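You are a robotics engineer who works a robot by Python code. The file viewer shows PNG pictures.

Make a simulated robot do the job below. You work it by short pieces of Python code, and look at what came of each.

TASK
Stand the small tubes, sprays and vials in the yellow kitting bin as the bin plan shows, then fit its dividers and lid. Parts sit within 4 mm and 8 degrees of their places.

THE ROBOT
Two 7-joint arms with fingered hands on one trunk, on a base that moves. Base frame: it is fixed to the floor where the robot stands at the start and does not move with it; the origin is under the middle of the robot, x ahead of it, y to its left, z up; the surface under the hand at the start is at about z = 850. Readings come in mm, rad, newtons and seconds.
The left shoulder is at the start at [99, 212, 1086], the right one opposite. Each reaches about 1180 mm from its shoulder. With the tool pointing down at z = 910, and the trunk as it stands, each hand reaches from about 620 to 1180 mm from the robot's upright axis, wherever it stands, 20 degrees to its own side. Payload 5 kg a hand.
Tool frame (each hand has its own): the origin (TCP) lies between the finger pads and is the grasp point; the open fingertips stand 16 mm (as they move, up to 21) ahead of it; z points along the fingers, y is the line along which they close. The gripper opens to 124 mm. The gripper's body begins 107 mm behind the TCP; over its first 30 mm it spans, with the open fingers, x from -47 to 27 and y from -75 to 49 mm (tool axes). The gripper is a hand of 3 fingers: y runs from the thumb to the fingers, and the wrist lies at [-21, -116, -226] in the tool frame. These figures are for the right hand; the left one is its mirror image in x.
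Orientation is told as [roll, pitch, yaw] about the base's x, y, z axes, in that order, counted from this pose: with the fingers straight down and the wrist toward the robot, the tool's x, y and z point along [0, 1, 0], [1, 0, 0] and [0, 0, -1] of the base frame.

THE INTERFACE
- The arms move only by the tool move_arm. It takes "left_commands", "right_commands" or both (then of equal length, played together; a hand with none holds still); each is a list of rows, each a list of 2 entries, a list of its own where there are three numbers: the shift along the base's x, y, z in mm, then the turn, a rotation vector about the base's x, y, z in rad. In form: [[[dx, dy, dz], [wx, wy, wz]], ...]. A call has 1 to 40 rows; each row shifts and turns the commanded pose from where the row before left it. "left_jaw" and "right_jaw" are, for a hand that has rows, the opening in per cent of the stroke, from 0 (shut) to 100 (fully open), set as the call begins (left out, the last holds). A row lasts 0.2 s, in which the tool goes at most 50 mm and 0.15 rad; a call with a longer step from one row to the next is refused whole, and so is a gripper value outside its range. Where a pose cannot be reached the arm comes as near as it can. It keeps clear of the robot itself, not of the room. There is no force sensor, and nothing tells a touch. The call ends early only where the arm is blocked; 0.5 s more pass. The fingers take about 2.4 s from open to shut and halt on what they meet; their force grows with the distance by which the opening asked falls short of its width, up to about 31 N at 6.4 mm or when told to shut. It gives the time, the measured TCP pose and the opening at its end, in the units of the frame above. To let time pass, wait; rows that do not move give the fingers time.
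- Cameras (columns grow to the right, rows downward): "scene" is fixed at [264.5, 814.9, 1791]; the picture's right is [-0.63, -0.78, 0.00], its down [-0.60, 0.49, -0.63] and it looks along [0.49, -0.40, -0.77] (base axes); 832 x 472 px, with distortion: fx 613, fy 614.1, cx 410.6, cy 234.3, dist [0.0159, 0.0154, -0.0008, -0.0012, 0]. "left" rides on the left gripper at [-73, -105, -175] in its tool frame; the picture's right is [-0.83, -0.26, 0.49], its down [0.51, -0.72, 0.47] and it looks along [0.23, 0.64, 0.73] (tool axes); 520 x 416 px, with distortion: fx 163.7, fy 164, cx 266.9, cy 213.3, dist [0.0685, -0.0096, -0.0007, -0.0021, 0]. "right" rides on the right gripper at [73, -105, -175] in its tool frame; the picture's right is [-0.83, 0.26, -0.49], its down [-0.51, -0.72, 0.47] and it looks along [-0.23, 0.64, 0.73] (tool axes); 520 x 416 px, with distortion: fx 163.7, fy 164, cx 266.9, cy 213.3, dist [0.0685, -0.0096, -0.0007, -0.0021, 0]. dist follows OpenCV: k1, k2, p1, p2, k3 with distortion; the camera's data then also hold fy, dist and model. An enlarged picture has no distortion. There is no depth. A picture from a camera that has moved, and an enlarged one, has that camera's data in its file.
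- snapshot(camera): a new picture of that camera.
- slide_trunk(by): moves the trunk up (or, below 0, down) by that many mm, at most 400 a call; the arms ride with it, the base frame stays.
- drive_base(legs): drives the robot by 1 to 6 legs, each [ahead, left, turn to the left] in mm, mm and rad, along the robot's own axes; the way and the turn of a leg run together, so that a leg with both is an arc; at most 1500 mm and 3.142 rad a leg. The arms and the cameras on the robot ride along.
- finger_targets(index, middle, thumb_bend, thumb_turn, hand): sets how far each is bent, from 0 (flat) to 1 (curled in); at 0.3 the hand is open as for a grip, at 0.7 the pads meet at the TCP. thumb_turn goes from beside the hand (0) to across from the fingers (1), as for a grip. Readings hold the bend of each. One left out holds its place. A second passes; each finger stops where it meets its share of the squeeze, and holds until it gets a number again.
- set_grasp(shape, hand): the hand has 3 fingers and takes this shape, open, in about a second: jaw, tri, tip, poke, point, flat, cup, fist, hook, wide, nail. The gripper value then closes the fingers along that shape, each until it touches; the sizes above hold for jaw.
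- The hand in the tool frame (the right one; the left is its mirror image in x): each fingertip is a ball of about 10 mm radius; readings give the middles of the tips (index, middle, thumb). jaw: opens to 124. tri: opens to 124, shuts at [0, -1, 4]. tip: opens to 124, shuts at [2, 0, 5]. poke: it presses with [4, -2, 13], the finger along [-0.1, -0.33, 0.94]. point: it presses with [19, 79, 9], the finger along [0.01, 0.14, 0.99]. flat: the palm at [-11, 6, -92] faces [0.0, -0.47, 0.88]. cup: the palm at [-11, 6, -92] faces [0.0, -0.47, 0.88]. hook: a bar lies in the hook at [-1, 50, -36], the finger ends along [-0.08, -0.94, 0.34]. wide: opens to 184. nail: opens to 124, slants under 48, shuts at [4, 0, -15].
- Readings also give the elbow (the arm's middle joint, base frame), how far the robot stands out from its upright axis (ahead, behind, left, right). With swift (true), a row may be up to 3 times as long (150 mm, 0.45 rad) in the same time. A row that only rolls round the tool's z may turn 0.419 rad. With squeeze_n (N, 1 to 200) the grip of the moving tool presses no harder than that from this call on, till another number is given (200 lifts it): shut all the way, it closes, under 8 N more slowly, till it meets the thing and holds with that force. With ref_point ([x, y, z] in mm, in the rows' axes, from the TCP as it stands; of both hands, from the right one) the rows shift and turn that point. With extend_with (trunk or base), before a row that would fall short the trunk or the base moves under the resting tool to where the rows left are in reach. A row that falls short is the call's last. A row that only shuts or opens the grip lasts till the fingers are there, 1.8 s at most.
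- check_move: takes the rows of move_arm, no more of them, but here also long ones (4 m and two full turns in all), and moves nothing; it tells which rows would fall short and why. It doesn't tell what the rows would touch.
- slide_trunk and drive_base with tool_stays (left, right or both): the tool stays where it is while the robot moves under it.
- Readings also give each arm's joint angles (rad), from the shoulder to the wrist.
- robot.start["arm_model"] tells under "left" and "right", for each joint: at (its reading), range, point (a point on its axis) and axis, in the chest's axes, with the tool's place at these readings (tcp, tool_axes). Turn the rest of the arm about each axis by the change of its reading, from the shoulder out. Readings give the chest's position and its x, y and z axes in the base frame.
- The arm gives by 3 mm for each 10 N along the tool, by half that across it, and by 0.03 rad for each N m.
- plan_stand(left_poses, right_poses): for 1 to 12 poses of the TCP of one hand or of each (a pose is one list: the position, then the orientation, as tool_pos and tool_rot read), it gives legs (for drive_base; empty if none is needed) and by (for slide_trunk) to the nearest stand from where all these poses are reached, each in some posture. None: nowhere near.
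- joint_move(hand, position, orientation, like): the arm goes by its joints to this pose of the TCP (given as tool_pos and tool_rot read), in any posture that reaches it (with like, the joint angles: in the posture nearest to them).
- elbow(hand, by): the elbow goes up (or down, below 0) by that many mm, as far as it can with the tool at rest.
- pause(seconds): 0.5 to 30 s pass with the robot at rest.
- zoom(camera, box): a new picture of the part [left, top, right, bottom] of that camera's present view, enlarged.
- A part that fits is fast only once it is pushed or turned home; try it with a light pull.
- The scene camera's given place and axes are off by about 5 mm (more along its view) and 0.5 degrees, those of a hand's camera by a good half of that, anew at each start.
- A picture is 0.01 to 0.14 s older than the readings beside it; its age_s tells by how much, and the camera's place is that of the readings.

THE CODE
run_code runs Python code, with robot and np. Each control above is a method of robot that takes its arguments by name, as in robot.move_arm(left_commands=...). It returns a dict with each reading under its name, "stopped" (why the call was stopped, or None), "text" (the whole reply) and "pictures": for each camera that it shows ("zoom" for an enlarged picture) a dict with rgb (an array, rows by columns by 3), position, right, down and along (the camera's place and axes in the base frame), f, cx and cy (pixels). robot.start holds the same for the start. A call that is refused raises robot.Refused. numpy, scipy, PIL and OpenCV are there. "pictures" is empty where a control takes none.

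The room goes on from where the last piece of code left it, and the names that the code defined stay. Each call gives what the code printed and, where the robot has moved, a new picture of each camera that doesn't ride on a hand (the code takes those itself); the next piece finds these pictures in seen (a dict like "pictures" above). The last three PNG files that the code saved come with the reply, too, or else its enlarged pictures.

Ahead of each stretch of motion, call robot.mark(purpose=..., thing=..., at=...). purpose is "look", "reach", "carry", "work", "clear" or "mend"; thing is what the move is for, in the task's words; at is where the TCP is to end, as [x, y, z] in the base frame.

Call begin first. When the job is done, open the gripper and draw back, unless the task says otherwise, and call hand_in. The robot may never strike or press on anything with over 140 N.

Request:
begin()

```text
The code runs in /workdir/runs/start0.
time_s: 0.0
left_tool_pos: [505.9, 674.5, 1166.6]
left_tool_rot: [0.0, -0.001, -0.001]
left_finger_gap: 123.7
left_shape: jaw
left_bend: [0.3, 0.3, 0.3, 0.97]
left_fingertips: [[-9.2, 71.1, 3.7], [16.2, 70.5, 4.9], [0.9, -72.1, 2.4]]
left_joint angles: [0.63, 1.415, 0.915, 1.758, 1.496, -1.85, 0.066]
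left_elbow: [119.0, 689.3, 1040.2]
right_tool_pos: [688.9, 79.9, 1110.9]
right_tool_rot: [0.0, -0.002, 0.0]
right_finger_gap: 123.6
right_shape: jaw
right_bend: [0.3, 0.3, 0.3, 0.97]
right_fingertips: [[8.7, 71.5, 3.9], [-17.0, 71.4, 5.3], [0.0, -71.6, 1.6]]
right_joint angles: [2.224, 0.304, -1.031, 1.883, 1.052, -2.011, 1.295]
right_elbow: [564.9, -325.2, 1112.9]
trunk travel left (down, up): [-275.0, 288.0]
robot x, y, heading: [3.0, -3.4, -0.004]
stands out: [785.0, 297.0, 786.0, 409.0]
chest position: [81.7, 0.6, 1098.5]
chest axes: [[0.8074, 0.0, -0.59], [0.0, 1.0, 0.0], [0.59, 0.0, 0.8074]]
at 0 s; pictures: scene
```

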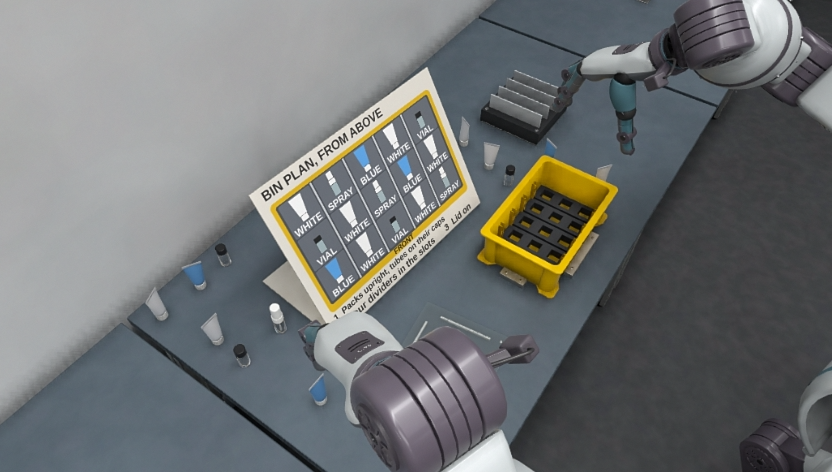

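```python
import numpy as np, cv2, json
from PIL import Image
def save(p,name,scale=1):
    im=Image.fromarray(np.asarray(p['rgb']).astype(np.uint8))
    if scale!=1: im=im.resize((int(im.width*scale),int(im.height*scale)),Image.LANCZOS)
    im.save(name)
print(robot.start.keys())
for k,v in robot.start.items():
    if k not in('pictures','text'): print(k,v)
print({k:v for k,v in robot.start['pictures']['scene'].items() if k!='rgb'})
z=robot.zoom(camera='scene',box=[240,55,500,330]); save(z['pictures']['zoom'],'plan.png')
print({k:(v if k!='rgb' else v.shape) for k,v in z['pictures']['zoom'].items()})
l=robot.snapshot(camera='left'); save(l['pictures']['left'],'l.png',2)
r=robot.snapshot(camera='right'); save(r['pictures']['right'],'r.png',2)
print({k:v for k,v in l['pictures']['left'].items() if k!='rgb'})
```

```text
dict_keys(['stopped', 'text', 'time_s', 'left_tool_pos', 'left_tool_rot', 'left_finger_gap', 'left_shape', 'left_bend', 'left_fingertips', 'left_joint angles', 'left_elbow', 'right_tool_pos', 'right_tool_rot', 'right_finger_gap', 'right_shape', 'right_bend', 'right_fingertips', 'right_joint angles', 'right_elbow', 'trunk travel left (down, up)', 'robot x, y, heading', 'stands out', 'chest position', 'chest axes', 'pictures', 'arm_model'])
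stopped None
time_s 0.0
left_tool_pos [505.9, 674.5, 1166.6]
left_tool_rot [0.0, -0.001, -0.001]
left_finger_gap 123.7
left_shape jaw
left_bend [0.3, 0.3, 0.3, 0.97]
left_fingertips [[-9.2, 71.1, 3.7], [16.2, 70.5, 4.9], [0.9, -72.1, 2.4]]
left_joint angles [0.63, 1.415, 0.915, 1.758, 1.496, -1.85, 0.066]
left_elbow [119.0, 689.3, 1040.2]
right_tool_pos [688.9, 79.9, 1110.9]
right_tool_rot [0.0, -0.002, 0.0]
right_finger_gap 123.6
right_shape jaw
right_bend [0.3, 0.3, 0.3, 0.97]
right_fingertips [[8.7, 71.5, 3.9], [-17.0, 71.4, 5.3], [0.0, -71.6, 1.6]]
right_joint angles [2.224, 0.304, -1.031, 1.883, 1.052, -2.011, 1.295]
right_elbow [564.9, -325.2, 1112.9]
trunk travel left (down, up) [-275.0, 288.0]
robot x, y, heading [3.0, -3.4, -0.004]
stands out [785.0, 297.0, 786.0, 409.0]
chest position [81.7, 0.6, 1098.5]
chest axes [[0.8074, 0.0, -0.59], [0.0, 1.0, 0.0], [0.59, 0.0, 0.8074]]
arm_model {'left': {'at': [0.63041, 1.41633, 0.9142, 1.75772, 1.49487, -1.84987, 0.0665], 'range': [[-1.15192, 2.96706], [-0.40143, 2.56563], [-2.56563, 2.56563], [0.03491, 2.51327], [-2.86234, 2.86234], [-2.00713, 2.00713], [-3.00197, 3.00197]], 'point': [[20.0, 127.9, 0.0], [20.0, 211.7, 0.0], [33.0, 353.5, -17.8], [64.5, 688.8, -23.8], [70.0, 715.5, 119.4], [74.2, 696.3, 419.0], [126.9, 696.3, 403.1]], 'axis': [[0.0, -1.0, 0.0], [0.8077, 0.0, 0.5896], [-0.0907, -0.9881, 0.1243], [0.9954, -0.0939, -0.0202], [-0.0142, 0.0639, -0.9979], [-0.0193, -0.9978, -0.0636], [-0.9571, 0.0001, 0.2897]], 'slides': [False, False, False, False, False, False, False], 'tcp': [300.8, 674.9, 305.3], 'tool_axes': [[0.0001, 1.0, 0.0], [0.8074, 0.0, 0.59], [0.59, -0.0001, -0.8074]]}, 'right': {'at': [2.22372, 0.30386, -1.03132, 1.88304, 1.05243, -2.00992, 1.29573], 'range': [[-1.15192, 2.96706], [-0.40143, 2.56563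], [-2.56563, 2.56563], [0.03491, 2.51327], [-2.86234, 2.86234], [-2.00713, 2.00713], [-3.00197, 3.00197]], 'point': [[20.0, -128.0, 0.0], [20.0, -211.7, 0.0], [128.8, -254.7, 83.2], [378.7, -325.5, 297.5], [356.0, -203.6, 374.3], [255.2, 57.9, 482.0], [307.8, 57.9, 466.0]], 'axis': [[0.0, -1.0, 0.0], [0.6075, 0.0, -0.7943], [0.7579, -0.2993, 0.5796], [-0.6433, -0.4901, 0.5882], [-0.3357, 0.871, 0.3587], [0.279, -0.2717, 0.921], [0.9571, 0.0, -0.2899]], 'slides': [False, False, False, False, False, False, False], 'tcp': [481.7, 79.3, 368.2], 'tool_axes': [[0.0, 1.0, 0.0001], [0.8075, -0.0001, 0.5899], [0.5899, 0.0001, -0.8075]]}}
{'position': array([ 264.5,  814.9, 1791. ]), 'right': array([-0.6291, -0.7773,  0.    ]), 'down': array([-0.6023,  0.4875, -0.6321]), 'along': array([ 0.4914, -0.3977, -0.7748]), 'f': 613.0, 'cx': 410.6, 'cy': 234.3, 'fy': 614.1, 'dist': array([ 0.0159,  0.0154, -0.0008, -0.0012,  0.    ]), 'model': 'radial', 'age_s': 0.123}
{'position': array([ 264.5,  814.9, 1791. ]), 'right': array([-0.6291, -0.7773,  0.    ]), 'down': array([-0.6023,  0.4875, -0.6321]), 'along': array([ 0.4914, -0.3977, -0.7748]), 'f': 1058.9, 'cx': 485.7, 'cy': 308.4, 'age_s': 0.123, 'rgb': (474, 832, 3)}
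{'position': array([ 401.2,  602.5, 1344.5]), 'right': array([-0.2623, -0.8304, -0.4916]), 'down': array([-0.7217,  0.5069, -0.4713]), 'along': array([ 0.6406,  0.2312, -0.7323]), 'f': 163.7, 'cx': 266.9, 'cy': 213.3, 'fy': 164.0, 'dist': array([ 0.0685, -0.0096, -0.0007, -0.0021,  0.    ]), 'model': 'radial', 'age_s': 0.022}
at 0 s; pictures: plan.png, l.png, r.png
```

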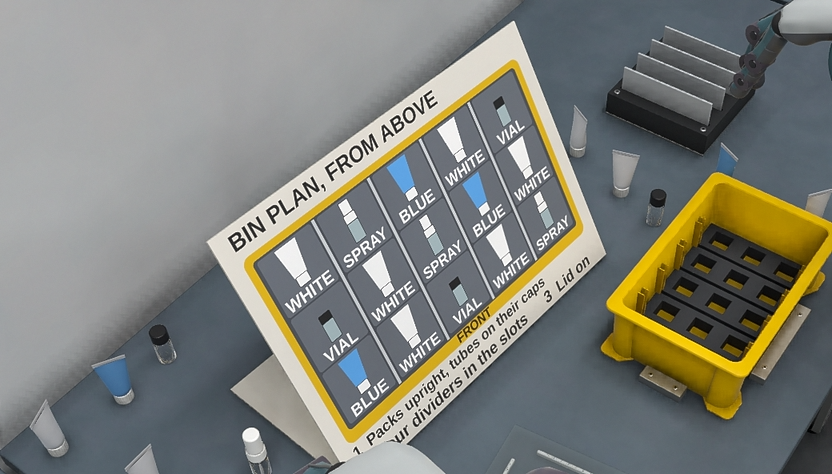

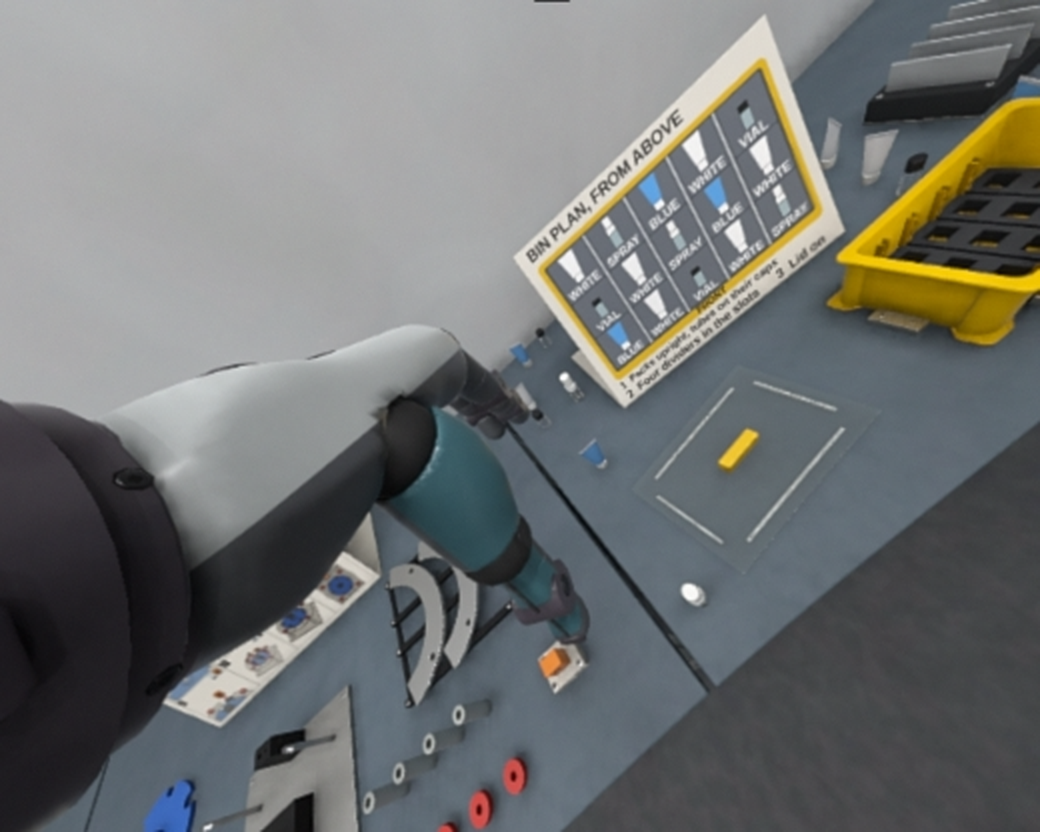

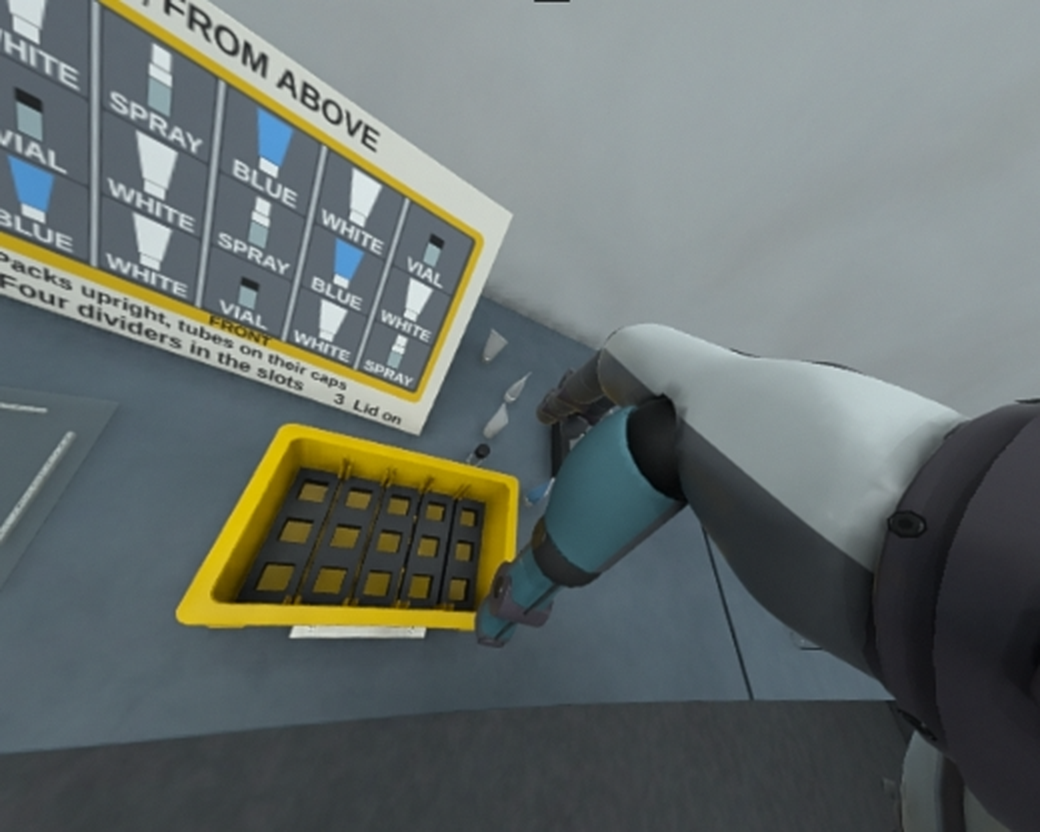

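```python
Z={}
def zoom(cam,box,name):
    z=robot.zoom(camera=cam,box=box)['pictures']['zoom']; Z[name]=z; save(z,name+'.png'); 
    print(name,z['rgb'].shape,{k:v for k,v in z.items() if k in('f','cx','cy')})
    return z
zoom('scene',[460,145,640,305],'zbin');zoom('scene',[440,50,650,200],'zr');zoom('scene',[130,230,350,410],'zl')
```

```text
zbin (474, 832, 3) {'f': 1818.2, 'cx': 2.9, 'cy': 264.2}
zr (474, 832, 3) {'f': 1942.2, 'cx': -9.4, 'cy': 581.4}
zl (474, 832, 3) {'f': 1617.4, 'cx': 863.7, 'cy': 11.2}
at 0 s; pictures: zbin.png, zr.png, zl.png
```

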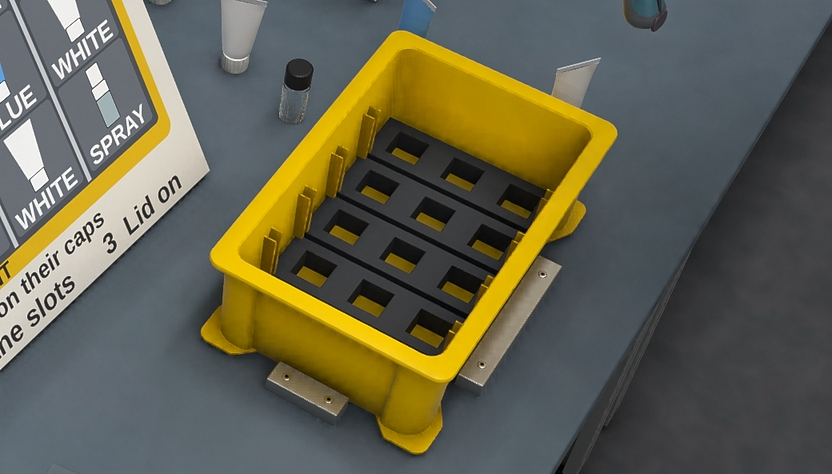

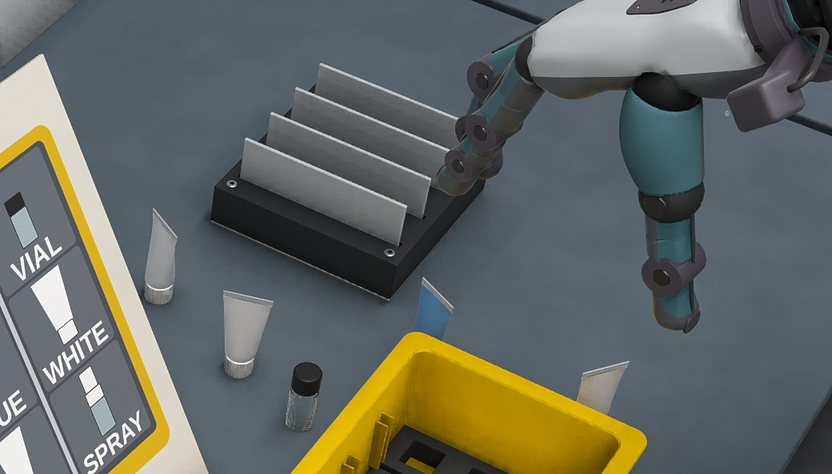

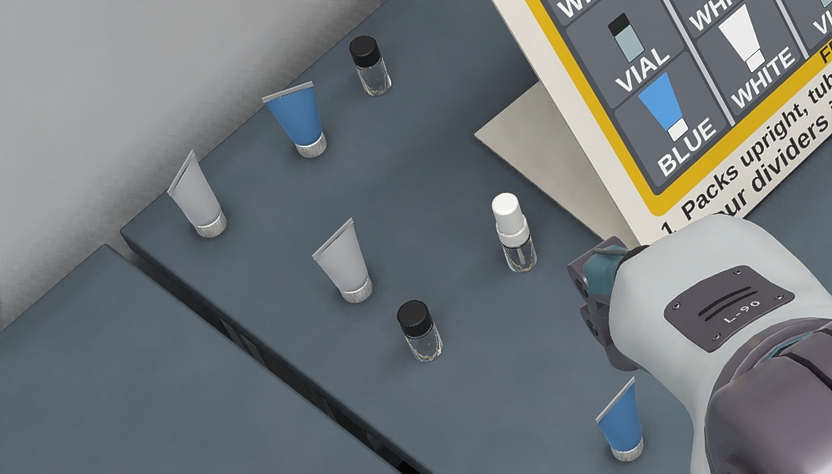

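```python
def ray(p,u,v):
    f=p['f'];fy=p.get('fy',f)
    if 'dist' in p and p.get('dist') is not None:
        K=np.array([[f,0,p['cx']],[0,fy,p['cy']],[0,0,1.]])
        xy=cv2.undistortPointsIter(np.array([[[u,v]]],float),K,np.array(p['dist'],float),None,None,(3,100,1e-9))[0,0]
    else: xy=[(u-p['cx'])/f,(v-p['cy'])/fy]
    d=np.array(p['along'])+xy[0]*np.array(p['right'])+xy[1]*np.array(p['down'])
    return np.array(p['position'],float),d/np.linalg.norm(d)
def onz(p,u,v,z):
    o,d=ray(p,u,v); return o+d*(z-o[2])/d[2]
def proj(p,X):
    X=np.atleast_2d(np.array(X,float))-np.array(p['position'])
    x=X@np.array(p['right']);y=X@np.array(p['down']);z=X@np.array(p['along'])
    x=x/z;y=y/z
    if p.get('dist') is not None:
        k1,k2,p1,p2,k3=p['dist'];r2=x*x+y*y;k=1+k1*r2+k2*r2**2+k3*r2**3
        x,y=x*k+2*p1*x*y+p2*(r2+2*x*x),y*k+p1*(r2+2*y*y)+2*p2*x*y
    return np.stack([p['f']*x+p['cx'],p.get('fy',p['f'])*y+p['cy']],1)
def tri(obs):
    A=np.zeros((3,3));b=np.zeros(3);R=[]
    for p,u,v in obs:
        o,d=ray(p,u,v);M=np.eye(3)-np.outer(d,d);A+=M;b+=M@o;R.append((o,M))
    X=np.linalg.solve(A,b);return X,[round(float(np.linalg.norm(M@(X-o))),1) for o,M in R]
np.set_printoptions(precision=1,suppress=True)
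for n,u,v in [('vial',376,84),('blue',311,146),('white',211,225),('white',357,290),('spray',522,260),('vial',426,349),('blue',627,449)]:
    print(n,onz(Z['zl'],u,v,850))
for n,u,v in [('white',159,296),('white',238,368),('vial',300,421),('rack',389,299),('rack',211,221)]:
    print(n,onz(Z['zr'],u,v,850))
for u,v in[(212,262),(400,30),(619,128),(447,381)]: print('rim',onz(Z['zbin'],u,v,920))
L0=l['pictures']['left'];R0=r['pictures']['right']
print(onz(L0,693/2,594/2,900))
zoom('right',[80,190,290,330],'rbin');zoom('right',[215,145,325,265],'rparts');zoom('left',[290,160,460,320],'llid')
```

```text
vial [1030.6  649.3  850. ]
blue [1010.7  710.9  850. ]
white [994.2 793.4 850. ]
white [887.  740.2 850. ]
spray [838.2 643.9 850. ]
vial [820.6 726.1 850. ]
blue [682.8 663.7 850. ]
white [989.5  74.2 850. ]
white [901.5  80.8 850. ]
vial [838.7  83.3 850. ]
rack [884.5 -50.5 850. ]
rack [1025.6  -10.   850. ]
rim [736.9 266.1 920. ]
rim [806.6  23.2 920. ]
rim [651.7 -20.4 920. ]
rim [583.9 220.7 920. ]
[459.6 635.6 900. ]
rbin (417, 520, 3) {'f': 431.4, 'cx': 459.1, 'cy': 90.0}
rparts (417, 520, 3) {'f': 575.4, 'cx': 248.8, 'cy': 236.8}
llid (417, 520, 3) {'f': 436.1, 'cx': -12.1, 'cy': 140.5}
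at 0 s; pictures: rbin.png, rparts.png, llid.png
```

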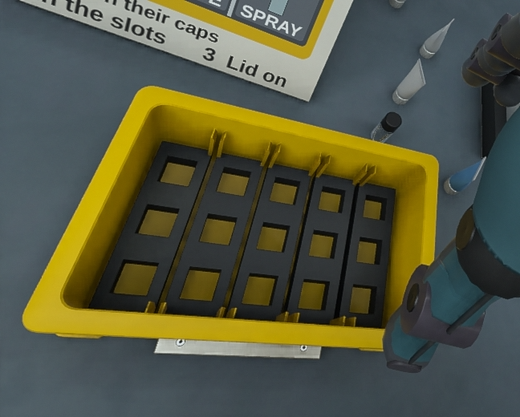

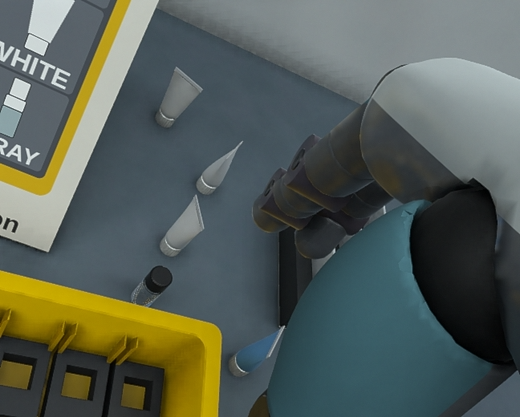

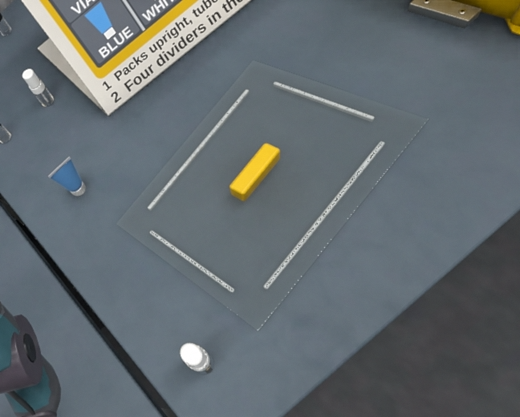

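```python
zoom('scene',[490,165,629,244],'zb1');zoom('scene',[475,215,614,294],'zb2');zoom('right',[200,200,520,416],'rr')
```

```text
zb1 (474, 832, 3) {'f': 3674.7, 'cx': -476.0, 'cy': 414.8}
zb2 (474, 832, 3) {'f': 3672.6, 'cx': -386.0, 'cy': 115.7}
rr (417, 520, 3) {'f': 285.6, 'cx': 115.0, 'cy': 73.8}
at 0 s; pictures: zb1.png, zb2.png, rr.png
```

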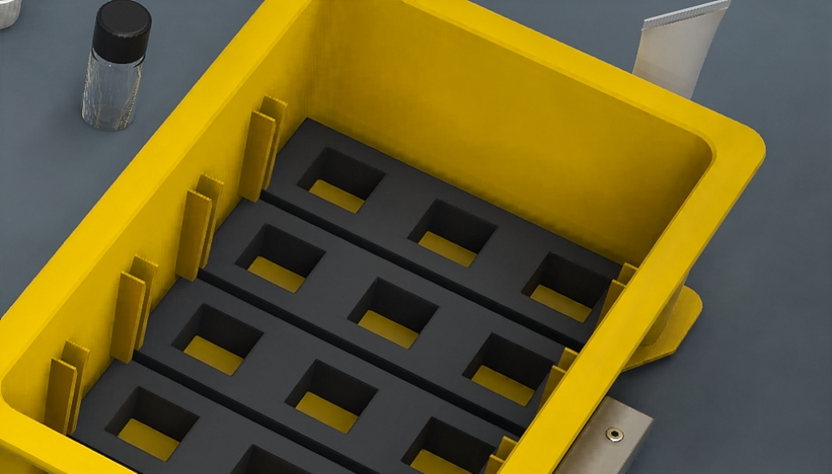

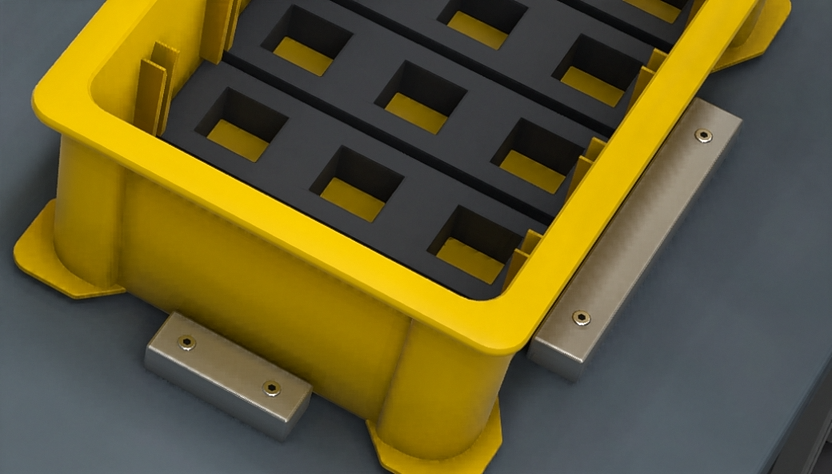

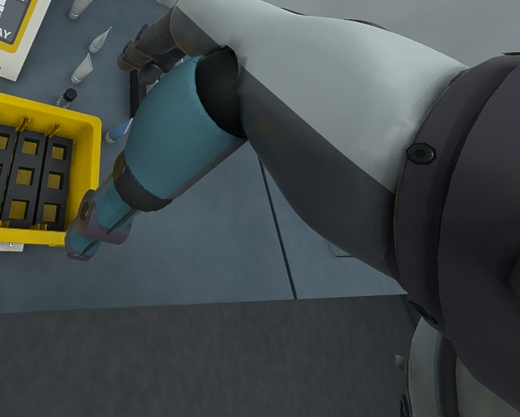

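```python
zoom('scene',[440,0,760,182],'zfar');zoom('scene',[440,110,579,189],'zp1');zoom('left',[380,0,520,130],'lfar')
```

```text
zfar (474, 832, 3) {'f': 1601.5, 'cx': -76.7, 'cy': 608.8}
zp1 (474, 832, 3) {'f': 3670.5, 'cx': -176.0, 'cy': 743.1}
lfar (417, 520, 3) {'f': 572.1, 'cx': -325.8, 'cy': 680.7}
at 0 s; pictures: zfar.png, zp1.png, lfar.png
```

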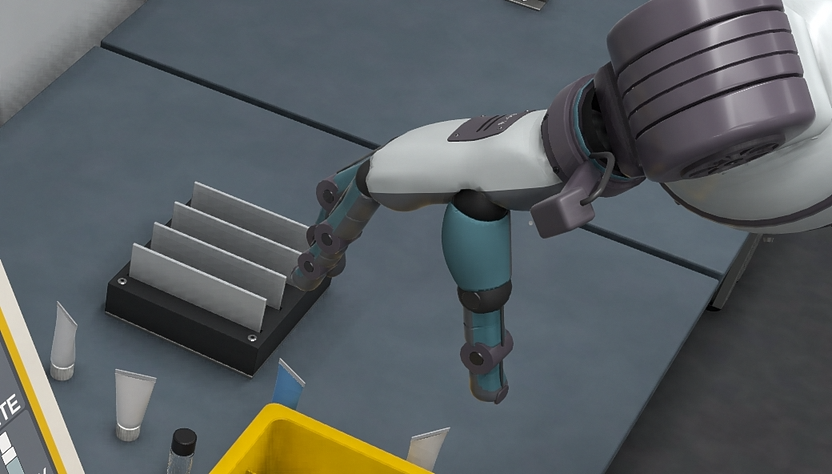

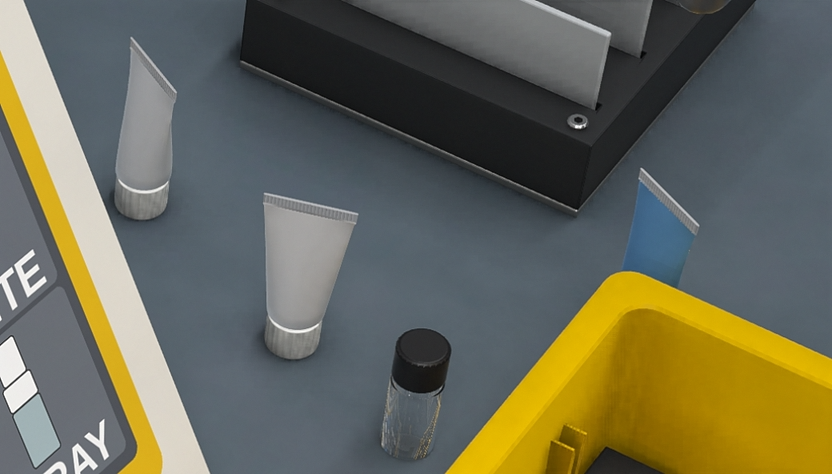

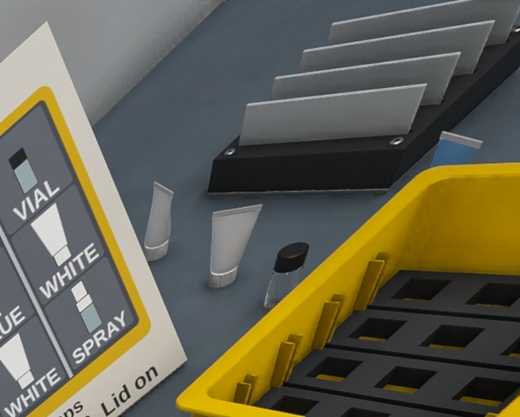

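```python
import time
def tiles(cam,box,mag=6):
    W,H=(832,472) if cam=='scene' else (520,416)
    w,h=W/mag,H/mag
    nx=max(1,int(np.ceil((box[2]-box[0])/(w*0.85))));ny=max(1,int(np.ceil((box[3]-box[1])/(h*0.85))))
    out=[]
    for i in range(nx):
        for j in range(ny):
            cx=box[0]+(i+.5)*(box[2]-box[0])/nx;cy=box[1]+(j+.5)*(box[3]-box[1])/ny
            x0=min(max(0,cx-w/2),W-w);y0=min(max(0,cy-h/2),H-h)
            out.append(robot.zoom(camera=cam,box=[int(x0),int(y0),int(x0+w),int(y0+h)])['pictures']['zoom'])
    return out
def sample(pics,P):
    sh=P.shape[:2];img=np.zeros(sh+(3,),np.uint8);best=np.full(sh,-1e9)
    for p in pics:
        uv=proj(p,P.reshape(-1,3)).reshape(sh+(2,)).astype(np.float32)
        h,w=p['rgb'].shape[:2]
        m=np.minimum(np.minimum(uv[...,0],w-1-uv[...,0]),np.minimum(uv[...,1],h-1-uv[...,1]))
        im=cv2.remap(np.asarray(p['rgb']).astype(np.uint8),uv[...,0],uv[...,1],cv2.INTER_CUBIC)
        k=(m>0)&(m>best);img[k]=im[k];best[k]=m[k]
    return img
def ortho(pics,z,c,w,h,res,yaw=0):
    # image up = +x(rotated by yaw), image left = +y
    ex=np.array([np.cos(yaw),np.sin(yaw),0]);ey=np.array([-np.sin(yaw),np.cos(yaw),0])
    u=(np.arange(int(w*res))-int(w*res)/2)/res;v=(np.arange(int(h*res))-int(h*res)/2)/res
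    U,V=np.meshgrid(u,v)
    P=np.array([c[0],c[1],z])+(-V[...,None])*ex+(-U[...,None])*ey
    return sample(pics,P)
t=time.time()
TR0=tiles('right',[85,160,275,325]);TS0=tiles('scene',[470,150,625,302]);print(time.time()-t,len(TR0),len(TS0))
for k,p in enumerate(TR0[:1]): print(p['f'],p['rgb'].shape)
X,e=tri([(Z['zb1'],327,146),(Z['rbin'],366,195)]);print(X,e)
X,e=tri([(Z['zb1'],551,252),(Z['rbin'],352,286)]);print(X,e)
X,e=tri([(Z['zb2'],581,317),(Z['rbin'],180,341)]);print(X,e)
X,e=tri([(Z['zb2'],703,134),(Z['rbin'],304,349)]);print(X,e)
Image.fromarray(ortho(TR0,866,[700,115],320,240,3.5,-0.27)).save('o1.png')
Image.fromarray(ortho(TS0,866,[700,115],320,240,3.5,-0.27)).save('o2.png')
```

```text
13.761144161224365 9 6
1012.6 (417, 520, 3)
[747.6  82.2 906. ] [0.3, 0.3]
[671.4  60.9 906.1] [1.3, 1.3]
[600.6 155.2 863.1] [0.6, 0.6]
[625.   67.8 862.1] [0.1, 0.1]
at 0 s; pictures: o1.png, o2.png
```

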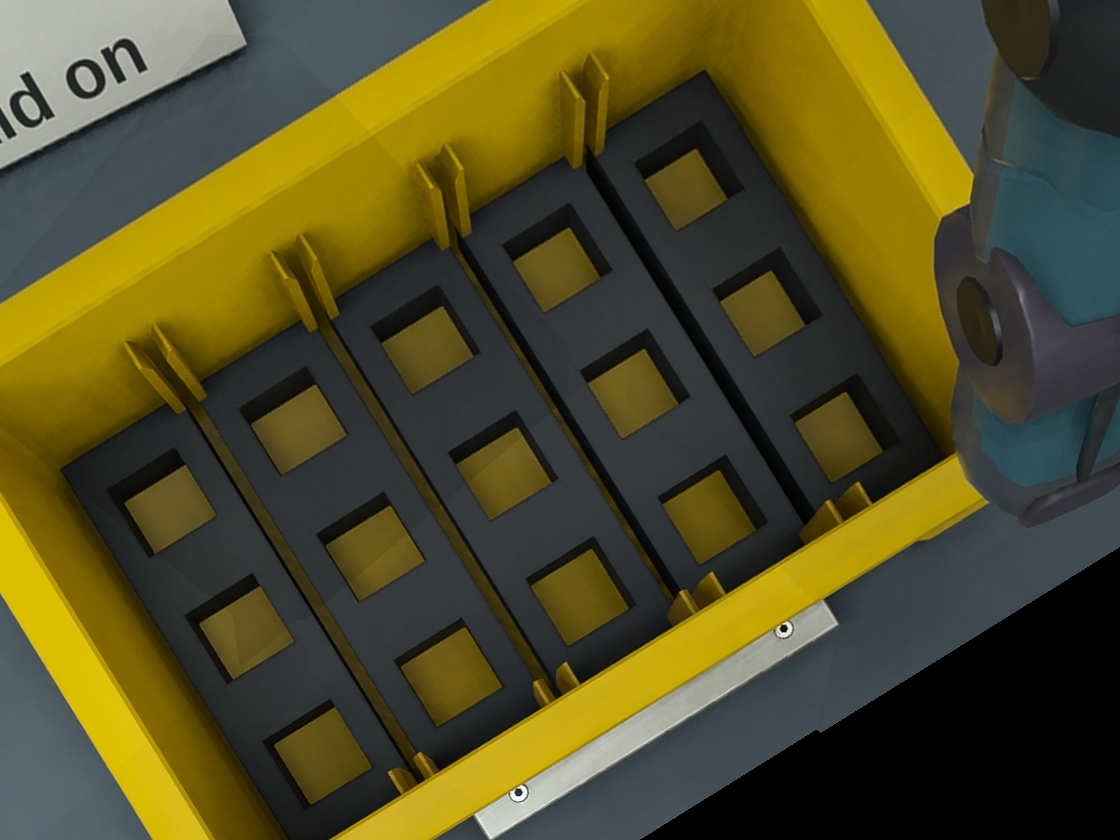

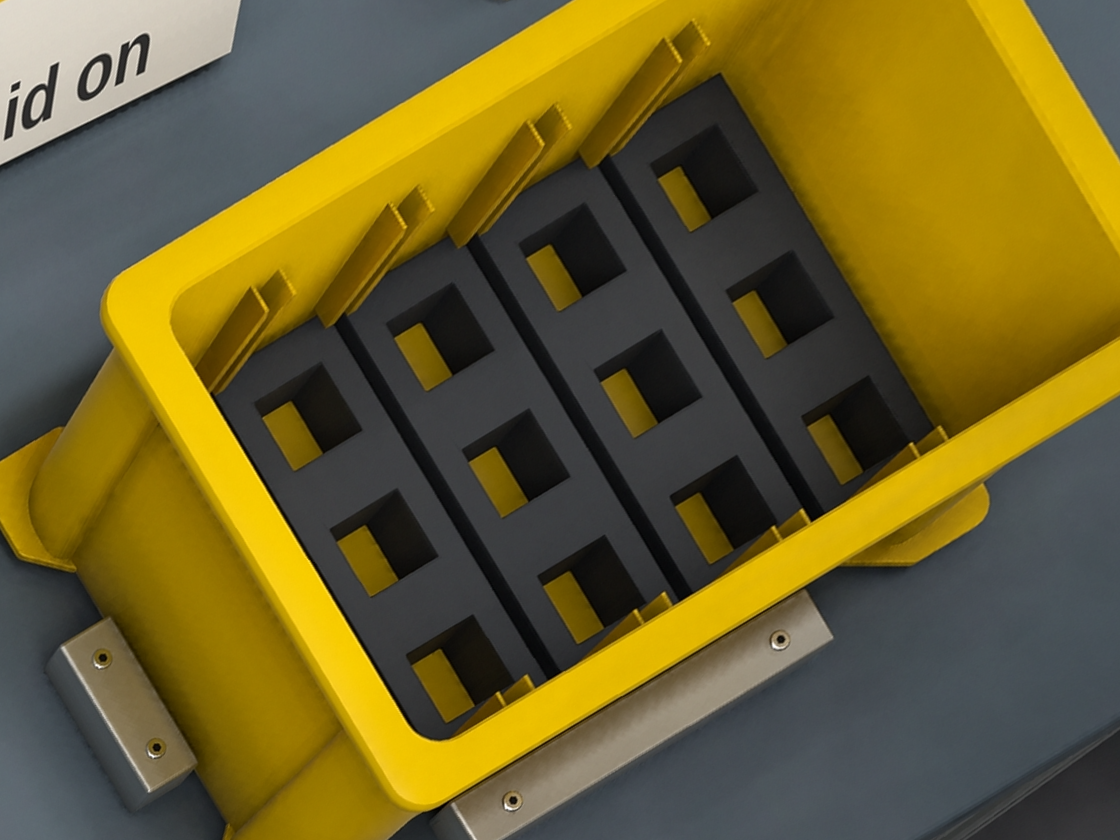

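```python
Image.fromarray(ortho(TR0,870,[695,135],280,200,4,0.27)).save('o1.png')
Image.fromarray(ortho(TS0,870,[695,135],280,200,4,0.27)).save('o2.png')
a=ortho(TR0,930,[690,140],300,220,2,0.27);b=ortho(TS0,930,[690,140],300,220,2,0.27)
Image.fromarray(np.hstack([a,b])).save('o3.png')
```

```text
at 0 s; pictures: o1.png, o2.png, o3.png
```

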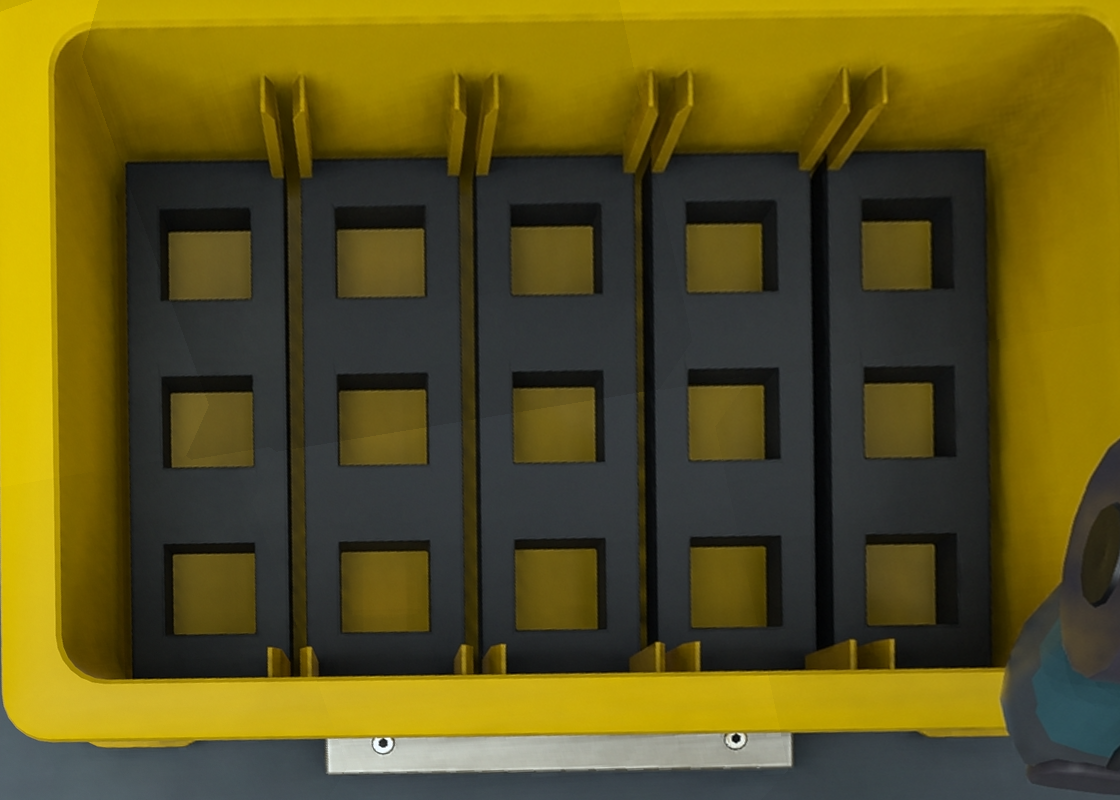

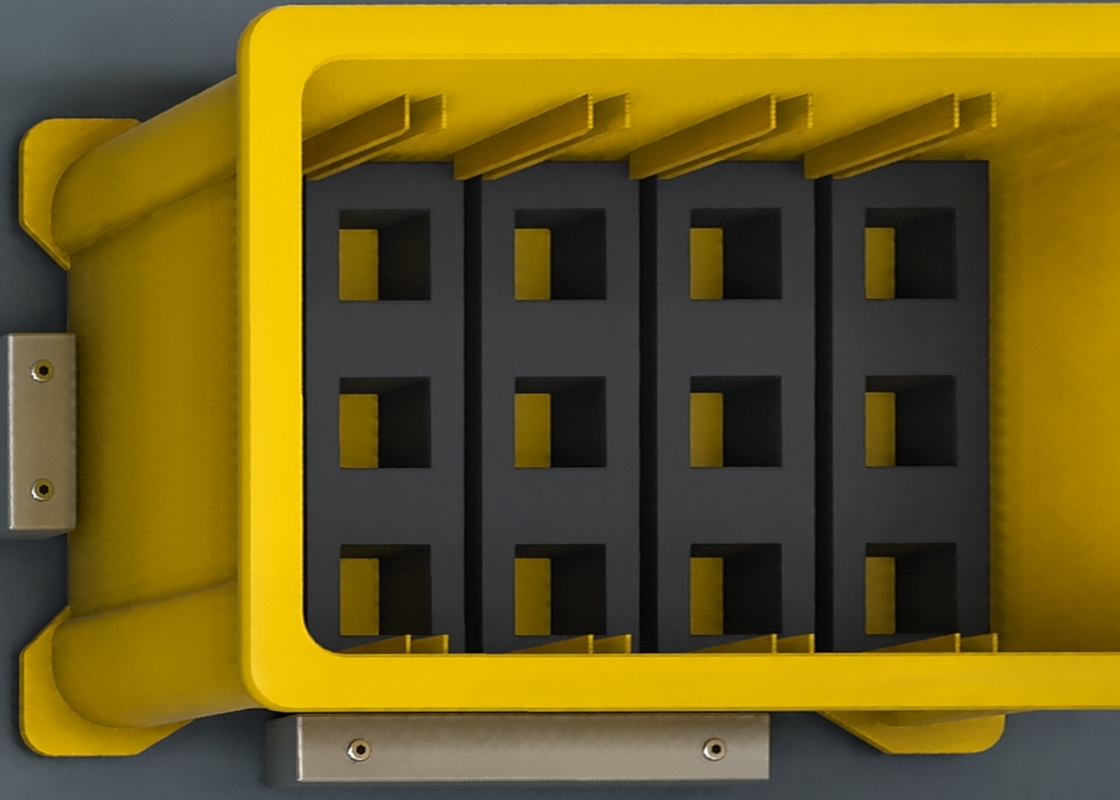

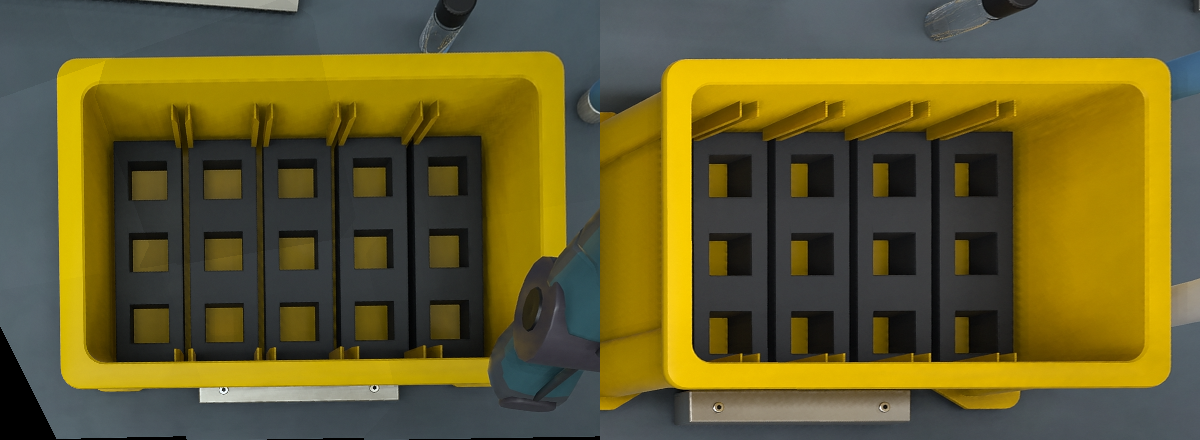

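```python
S0=robot.start['pictures']['scene']
TH=0.27
EX=np.array([np.cos(TH),np.sin(TH),0]);EY=np.array([-np.sin(TH),np.cos(TH),0]);EZ=np.array([0,0,1.])
def ab(X): X=np.array(X,float); return np.array([X@EX,X@EY,X[2]])
def xy(a,b,z): return a*EX+b*EY+z*EZ
for n,obs in [('boardTL',[(Z['zb1'] and z['pictures']['zoom'],207,241),(L0,514/2,257/2)]),('boardTR',[(z['pictures']['zoom'],514,20),(L0,766/2,15/2),(R0,513/2,214/2)]),('boardBR',[(z['pictures']['zoom'],606,257),(L0,845/2,232/2),(R0,420/2,434/2)])]:
    X,e=tri(obs);print(n,X,ab(X),e)
print('BL',ab(onz(L0,626/2,407/2,850)),'foot',ab(onz(Z['zl'],474,134,850)))
print('edge',ab(onz(S0,513,441,850)),ab(onz(S0,715,113,850)),ab(onz(R0,0,752/2,850)),ab(onz(R0,750/2,699/2,850)))
print('back',ab(onz(S0,127,319,850)),ab(onz(S0,479,17,850)))
print('lid',[ab(onz(Z['llid'],u,v,856)) for u,v in[(118,222),(252,62),(428,119),(258,331),(255,168)]])
print('spray',ab(onz(Z['llid'],201,362,850)))
print('white far',ab(onz(Z['rparts'],164,121,850)),'blue',ab(onz(Z['rparts'],240,367,850)))
# heights
X,e=tri([(Z['zp1'],424,346),(Z['rparts'],160,275),(Z['lfar'],293,250)]);print('vial top',X,ab(X),e)
X,e=tri([(Z['zp1'],264,193),(Z['rparts'],196,194),(Z['lfar'],212,212)]);print('tube top',X,ab(X),e)
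X,e=tri([(Z['zp1'],358,214),(Z['rparts'],204,226),(Z['lfar'],263,204)]);print('tube top',X,ab(X),e)
X,e=tri([(Z['zl'],505,201),(Z['llid'],28,73)]);print('spray top',X,ab(X),e)
X,e=tri([(Z['zr'],246,138),(Z['lfar'],247,103)]);print('div',X,ab(X),e)
X,e=tri([(Z['zr'],407,205),(Z['lfar'],426,84)]);print('div',X,ab(X),e)
for s in ['left','right']:
    m=robot.start['arm_model'][s]
print(robot.plan_stand(left_poses=[list(xy(1170,499,910))+[0,0,.27],list(xy(1166,351,900))+[0,0,.27],list(xy(660,-143,900))+[0,0,.27],list(xy(623,487,900))+[0,0,.27]],right_poses=[list(xy(660,33,900))+[0,0,.27],list(xy(1080,-185,900))+[0,0,.27]]))
```

```text
boardTL [ 898.5  612.  1119.9] [1029.1  350.2 1119.9] [1.9, 1.9]
boardTR [ 977.6  202.4 1117.5] [ 996.2  -65.6 1117.5] [2.8, 2.4, 1.0]
boardBR [834.7 172.6 854.1] [850.5 -56.3 854.1] [4.0, 1.7, 2.5]
BL [887.5 360.1 850. ] foot [1077.7  341.5  850. ]
edge [548.8 334.1 850. ] [ 549.8 -623.8  850. ] [551.6 131.3 850. ] [ 561.4 -652.1  850. ]
back [1214.7  539.7  850. ] [1215.4 -652.1  850. ]
lid [array([766. , 454.1, 856. ]), array([802. , 208.6, 856. ]), array([639.8, 182.4, 856. ]), array([602.6, 433.2, 856. ]), array([709.7, 311.7, 856. ])]
spray [613.8 490.4 850. ]
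white far [1045.4 -135.8  850. ] blue [ 793.3 -239.7  850. ]
vial top [837.7  89.6 901.5] [ 831.2 -137.1  901.5] [2.7, 0.3, 2.9]
tube top [914.8  94.8 920.7] [ 906.9 -152.6  920.7] [2.9, 0.6, 3.5]
tube top [886.1  77.4 921.7] [ 874.6 -161.8  921.7] [2.9, 1.2, 2.4]
spray top [830.1 646.1 931.4] [972.4 401.3 931.4] [1.9, 1.9]
div [1011.2  -15.5  931. ] [ 970.5 -284.6  931. ] [3.6, 3.6]
div [895.6 -57.8 924.5] [ 847.7 -294.6  924.5] [3.4, 3.4]
{'stopped': None, 'text': 'legs: [[300.0, 75.0, 0.0]]\nby: 200.0', 'legs': [[300.0, 75.0, 0.0]], 'by': 200.0, 'pictures': {}}
at 0 s; pictures: scene
```

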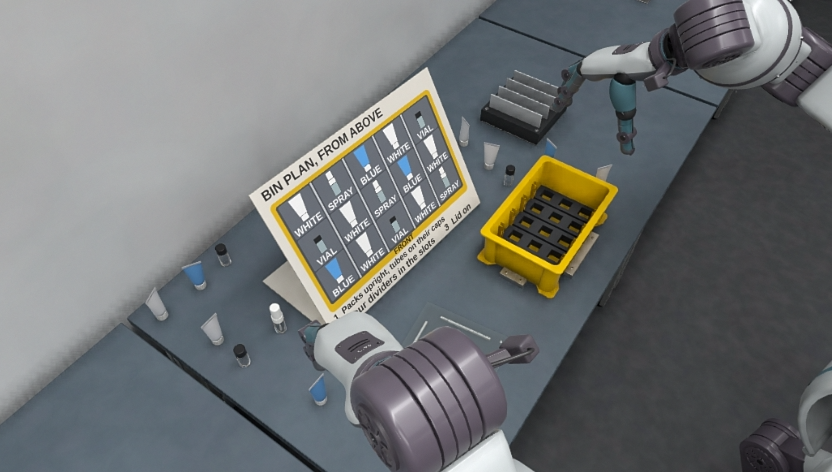

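```python
from scipy.spatial.transform import Rotation as Rot
from scipy.optimize import least_squares
R0T=np.array([[0,1,0],[1,0,0],[0,0,-1.]]).T
def Rtool(rpy): return Rot.from_euler('xyz',rpy).as_matrix()@R0T
def rpy_of(R): return Rot.from_matrix(R@R0T.T).as_euler('xyz')
AM=robot.start['arm_model']
def rotm(a,t):
    a=np.array(a,float);a/=np.linalg.norm(a);K=np.array([[0,-a[2],a[1]],[a[2],0,-a[0]],[-a[1],a[0],0]])
    return np.eye(3)+np.sin(t)*K+(1-np.cos(t))*K@K
def fk(side,q,chest):
    m=AM[side];R=np.eye(3);t=np.zeros(3);pts=[];axs=[]
    for i in range(7):
        p=np.array(m['point'][i]);pts.append(R@p+t);axs.append(R@np.array(m['axis'][i]))
        Ri=rotm(m['axis'][i],q[i]-m['at'][i]);t=t+R@(p-Ri@p);R=R@Ri
    cp,cR=chest
    P=cR@(R@np.array(m['tcp'])+t)+cp;RT=cR@R@np.array(m['tool_axes']).T
    return P,RT,np.array(pts)@cR.T+cp,np.array(axs)@cR.T
def chest_of(rd): return np.array(rd['chest position']),np.array(rd['chest axes']).T
ch0=chest_of(robot.start)
for s in['left','right']:
    P,RT,pts,_=fk(s,robot.start[s+'_joint angles'],ch0);print(P,rpy_of(RT).round(3).tolist(),pts)
def ik(side,P,R,chest,q0,it=80,center=0.02):
    lim=np.array(AM[side]['range']);q=np.array(q0,float);mid=lim.mean(1);half=(lim[:,1]-lim[:,0])/2
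    for k in range(it):
        p,r,pts,ax=fk(side,q,chest)
        e=np.r_[(P-p)/300,Rot.from_matrix(R@r.T).as_rotvec()]
        J=np.vstack([np.cross(ax,p-pts).T/300,ax.T])
        Jp=J.T@np.linalg.inv(J@J.T+1e-3*np.eye(6))
        g=-((q-mid)/half)**5*center*5
        dq=Jp@e+(np.eye(7)-Jp@J)@g*(k<it-10)
        n=np.abs(dq).max()
        if n>.3:dq*=.3/n
        q=np.clip(q+dq,lim[:,0],lim[:,1])
    p,r,pts,ax=fk(side,q,chest)
    err=np.linalg.norm(P-p)+300*np.linalg.norm(Rot.from_matrix(R@r.T).as_rotvec())
    marg=np.minimum(q-lim[:,0],lim[:,1]-q)
    return q,err,marg,pts
for by,(ra,rb) in [(0,(0,0))]:
    pass
P=[list(xy(660,-143,900))+[0,0,.27]]
for a in [500,600,700,900,1100,1200]:
    print(a,robot.plan_stand(right_poses=[[a,-100,910,0,0,0]])['text'].replace('\n',' '))
print(robot.check_move(right_commands=[[[-150,0,-200],[0,0,0]]])['text'])
print(robot.check_move(right_commands=[[[0,0,-200],[0,0,0]],[[0,0,0],[0,0,1.0]],[[0,0,0],[0,0,0.8]]])['text'])
```

```text
[ 504.5  675.3 1167.1] [-0.002, -0.0, -0.001] [[  97.8  128.5 1086.7]
 [  97.8  212.3 1086.7]
 [  97.8  354.1 1064.5]
 [ 119.7  689.3 1040.6]
 [ 208.6  716.2 1153. ]
 [ 388.6  697.2 1392.5]
 [ 421.8  697.1 1348.6]]
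[ 687.9   79.5 1111.9] [-0.001, -0.0, -0.0] [[  97.8 -127.4 1086.7]
 [  97.8 -211.1 1086.7]
 [ 234.8 -254.1 1089.7]
 [ 563.  -325.  1115.4]
 [ 589.9 -203.1 1190.9]
 [ 572.1   58.4 1337.4]
 [ 605.1   58.3 1293.4]]
500 legs: [[-75.0, 0.0, 0.0]] by: 0.0
600 legs: [] by: 0.0
700 legs: [] by: 0.0
900 legs: [] by: 0.0
1100 legs: [[150.0, 75.0, 0.0]] by: 0.0
1200 legs: [[300.0, 0.0, 0.0]] by: 0.0
every row is in reach
right fingertips at the last pose, as now bent (base frame): [[610.0, 88.0, 907.0], [611.0, 63.0, 906.0], [467.0, 79.0, 909.0]]
every row is in reach
right fingertips at the last pose, as now bent (base frame): [[664.0, 146.0, 907.0], [688.0, 153.0, 906.0], [705.0, 9.0, 909.0]]
at 0 s; pictures: scene
```

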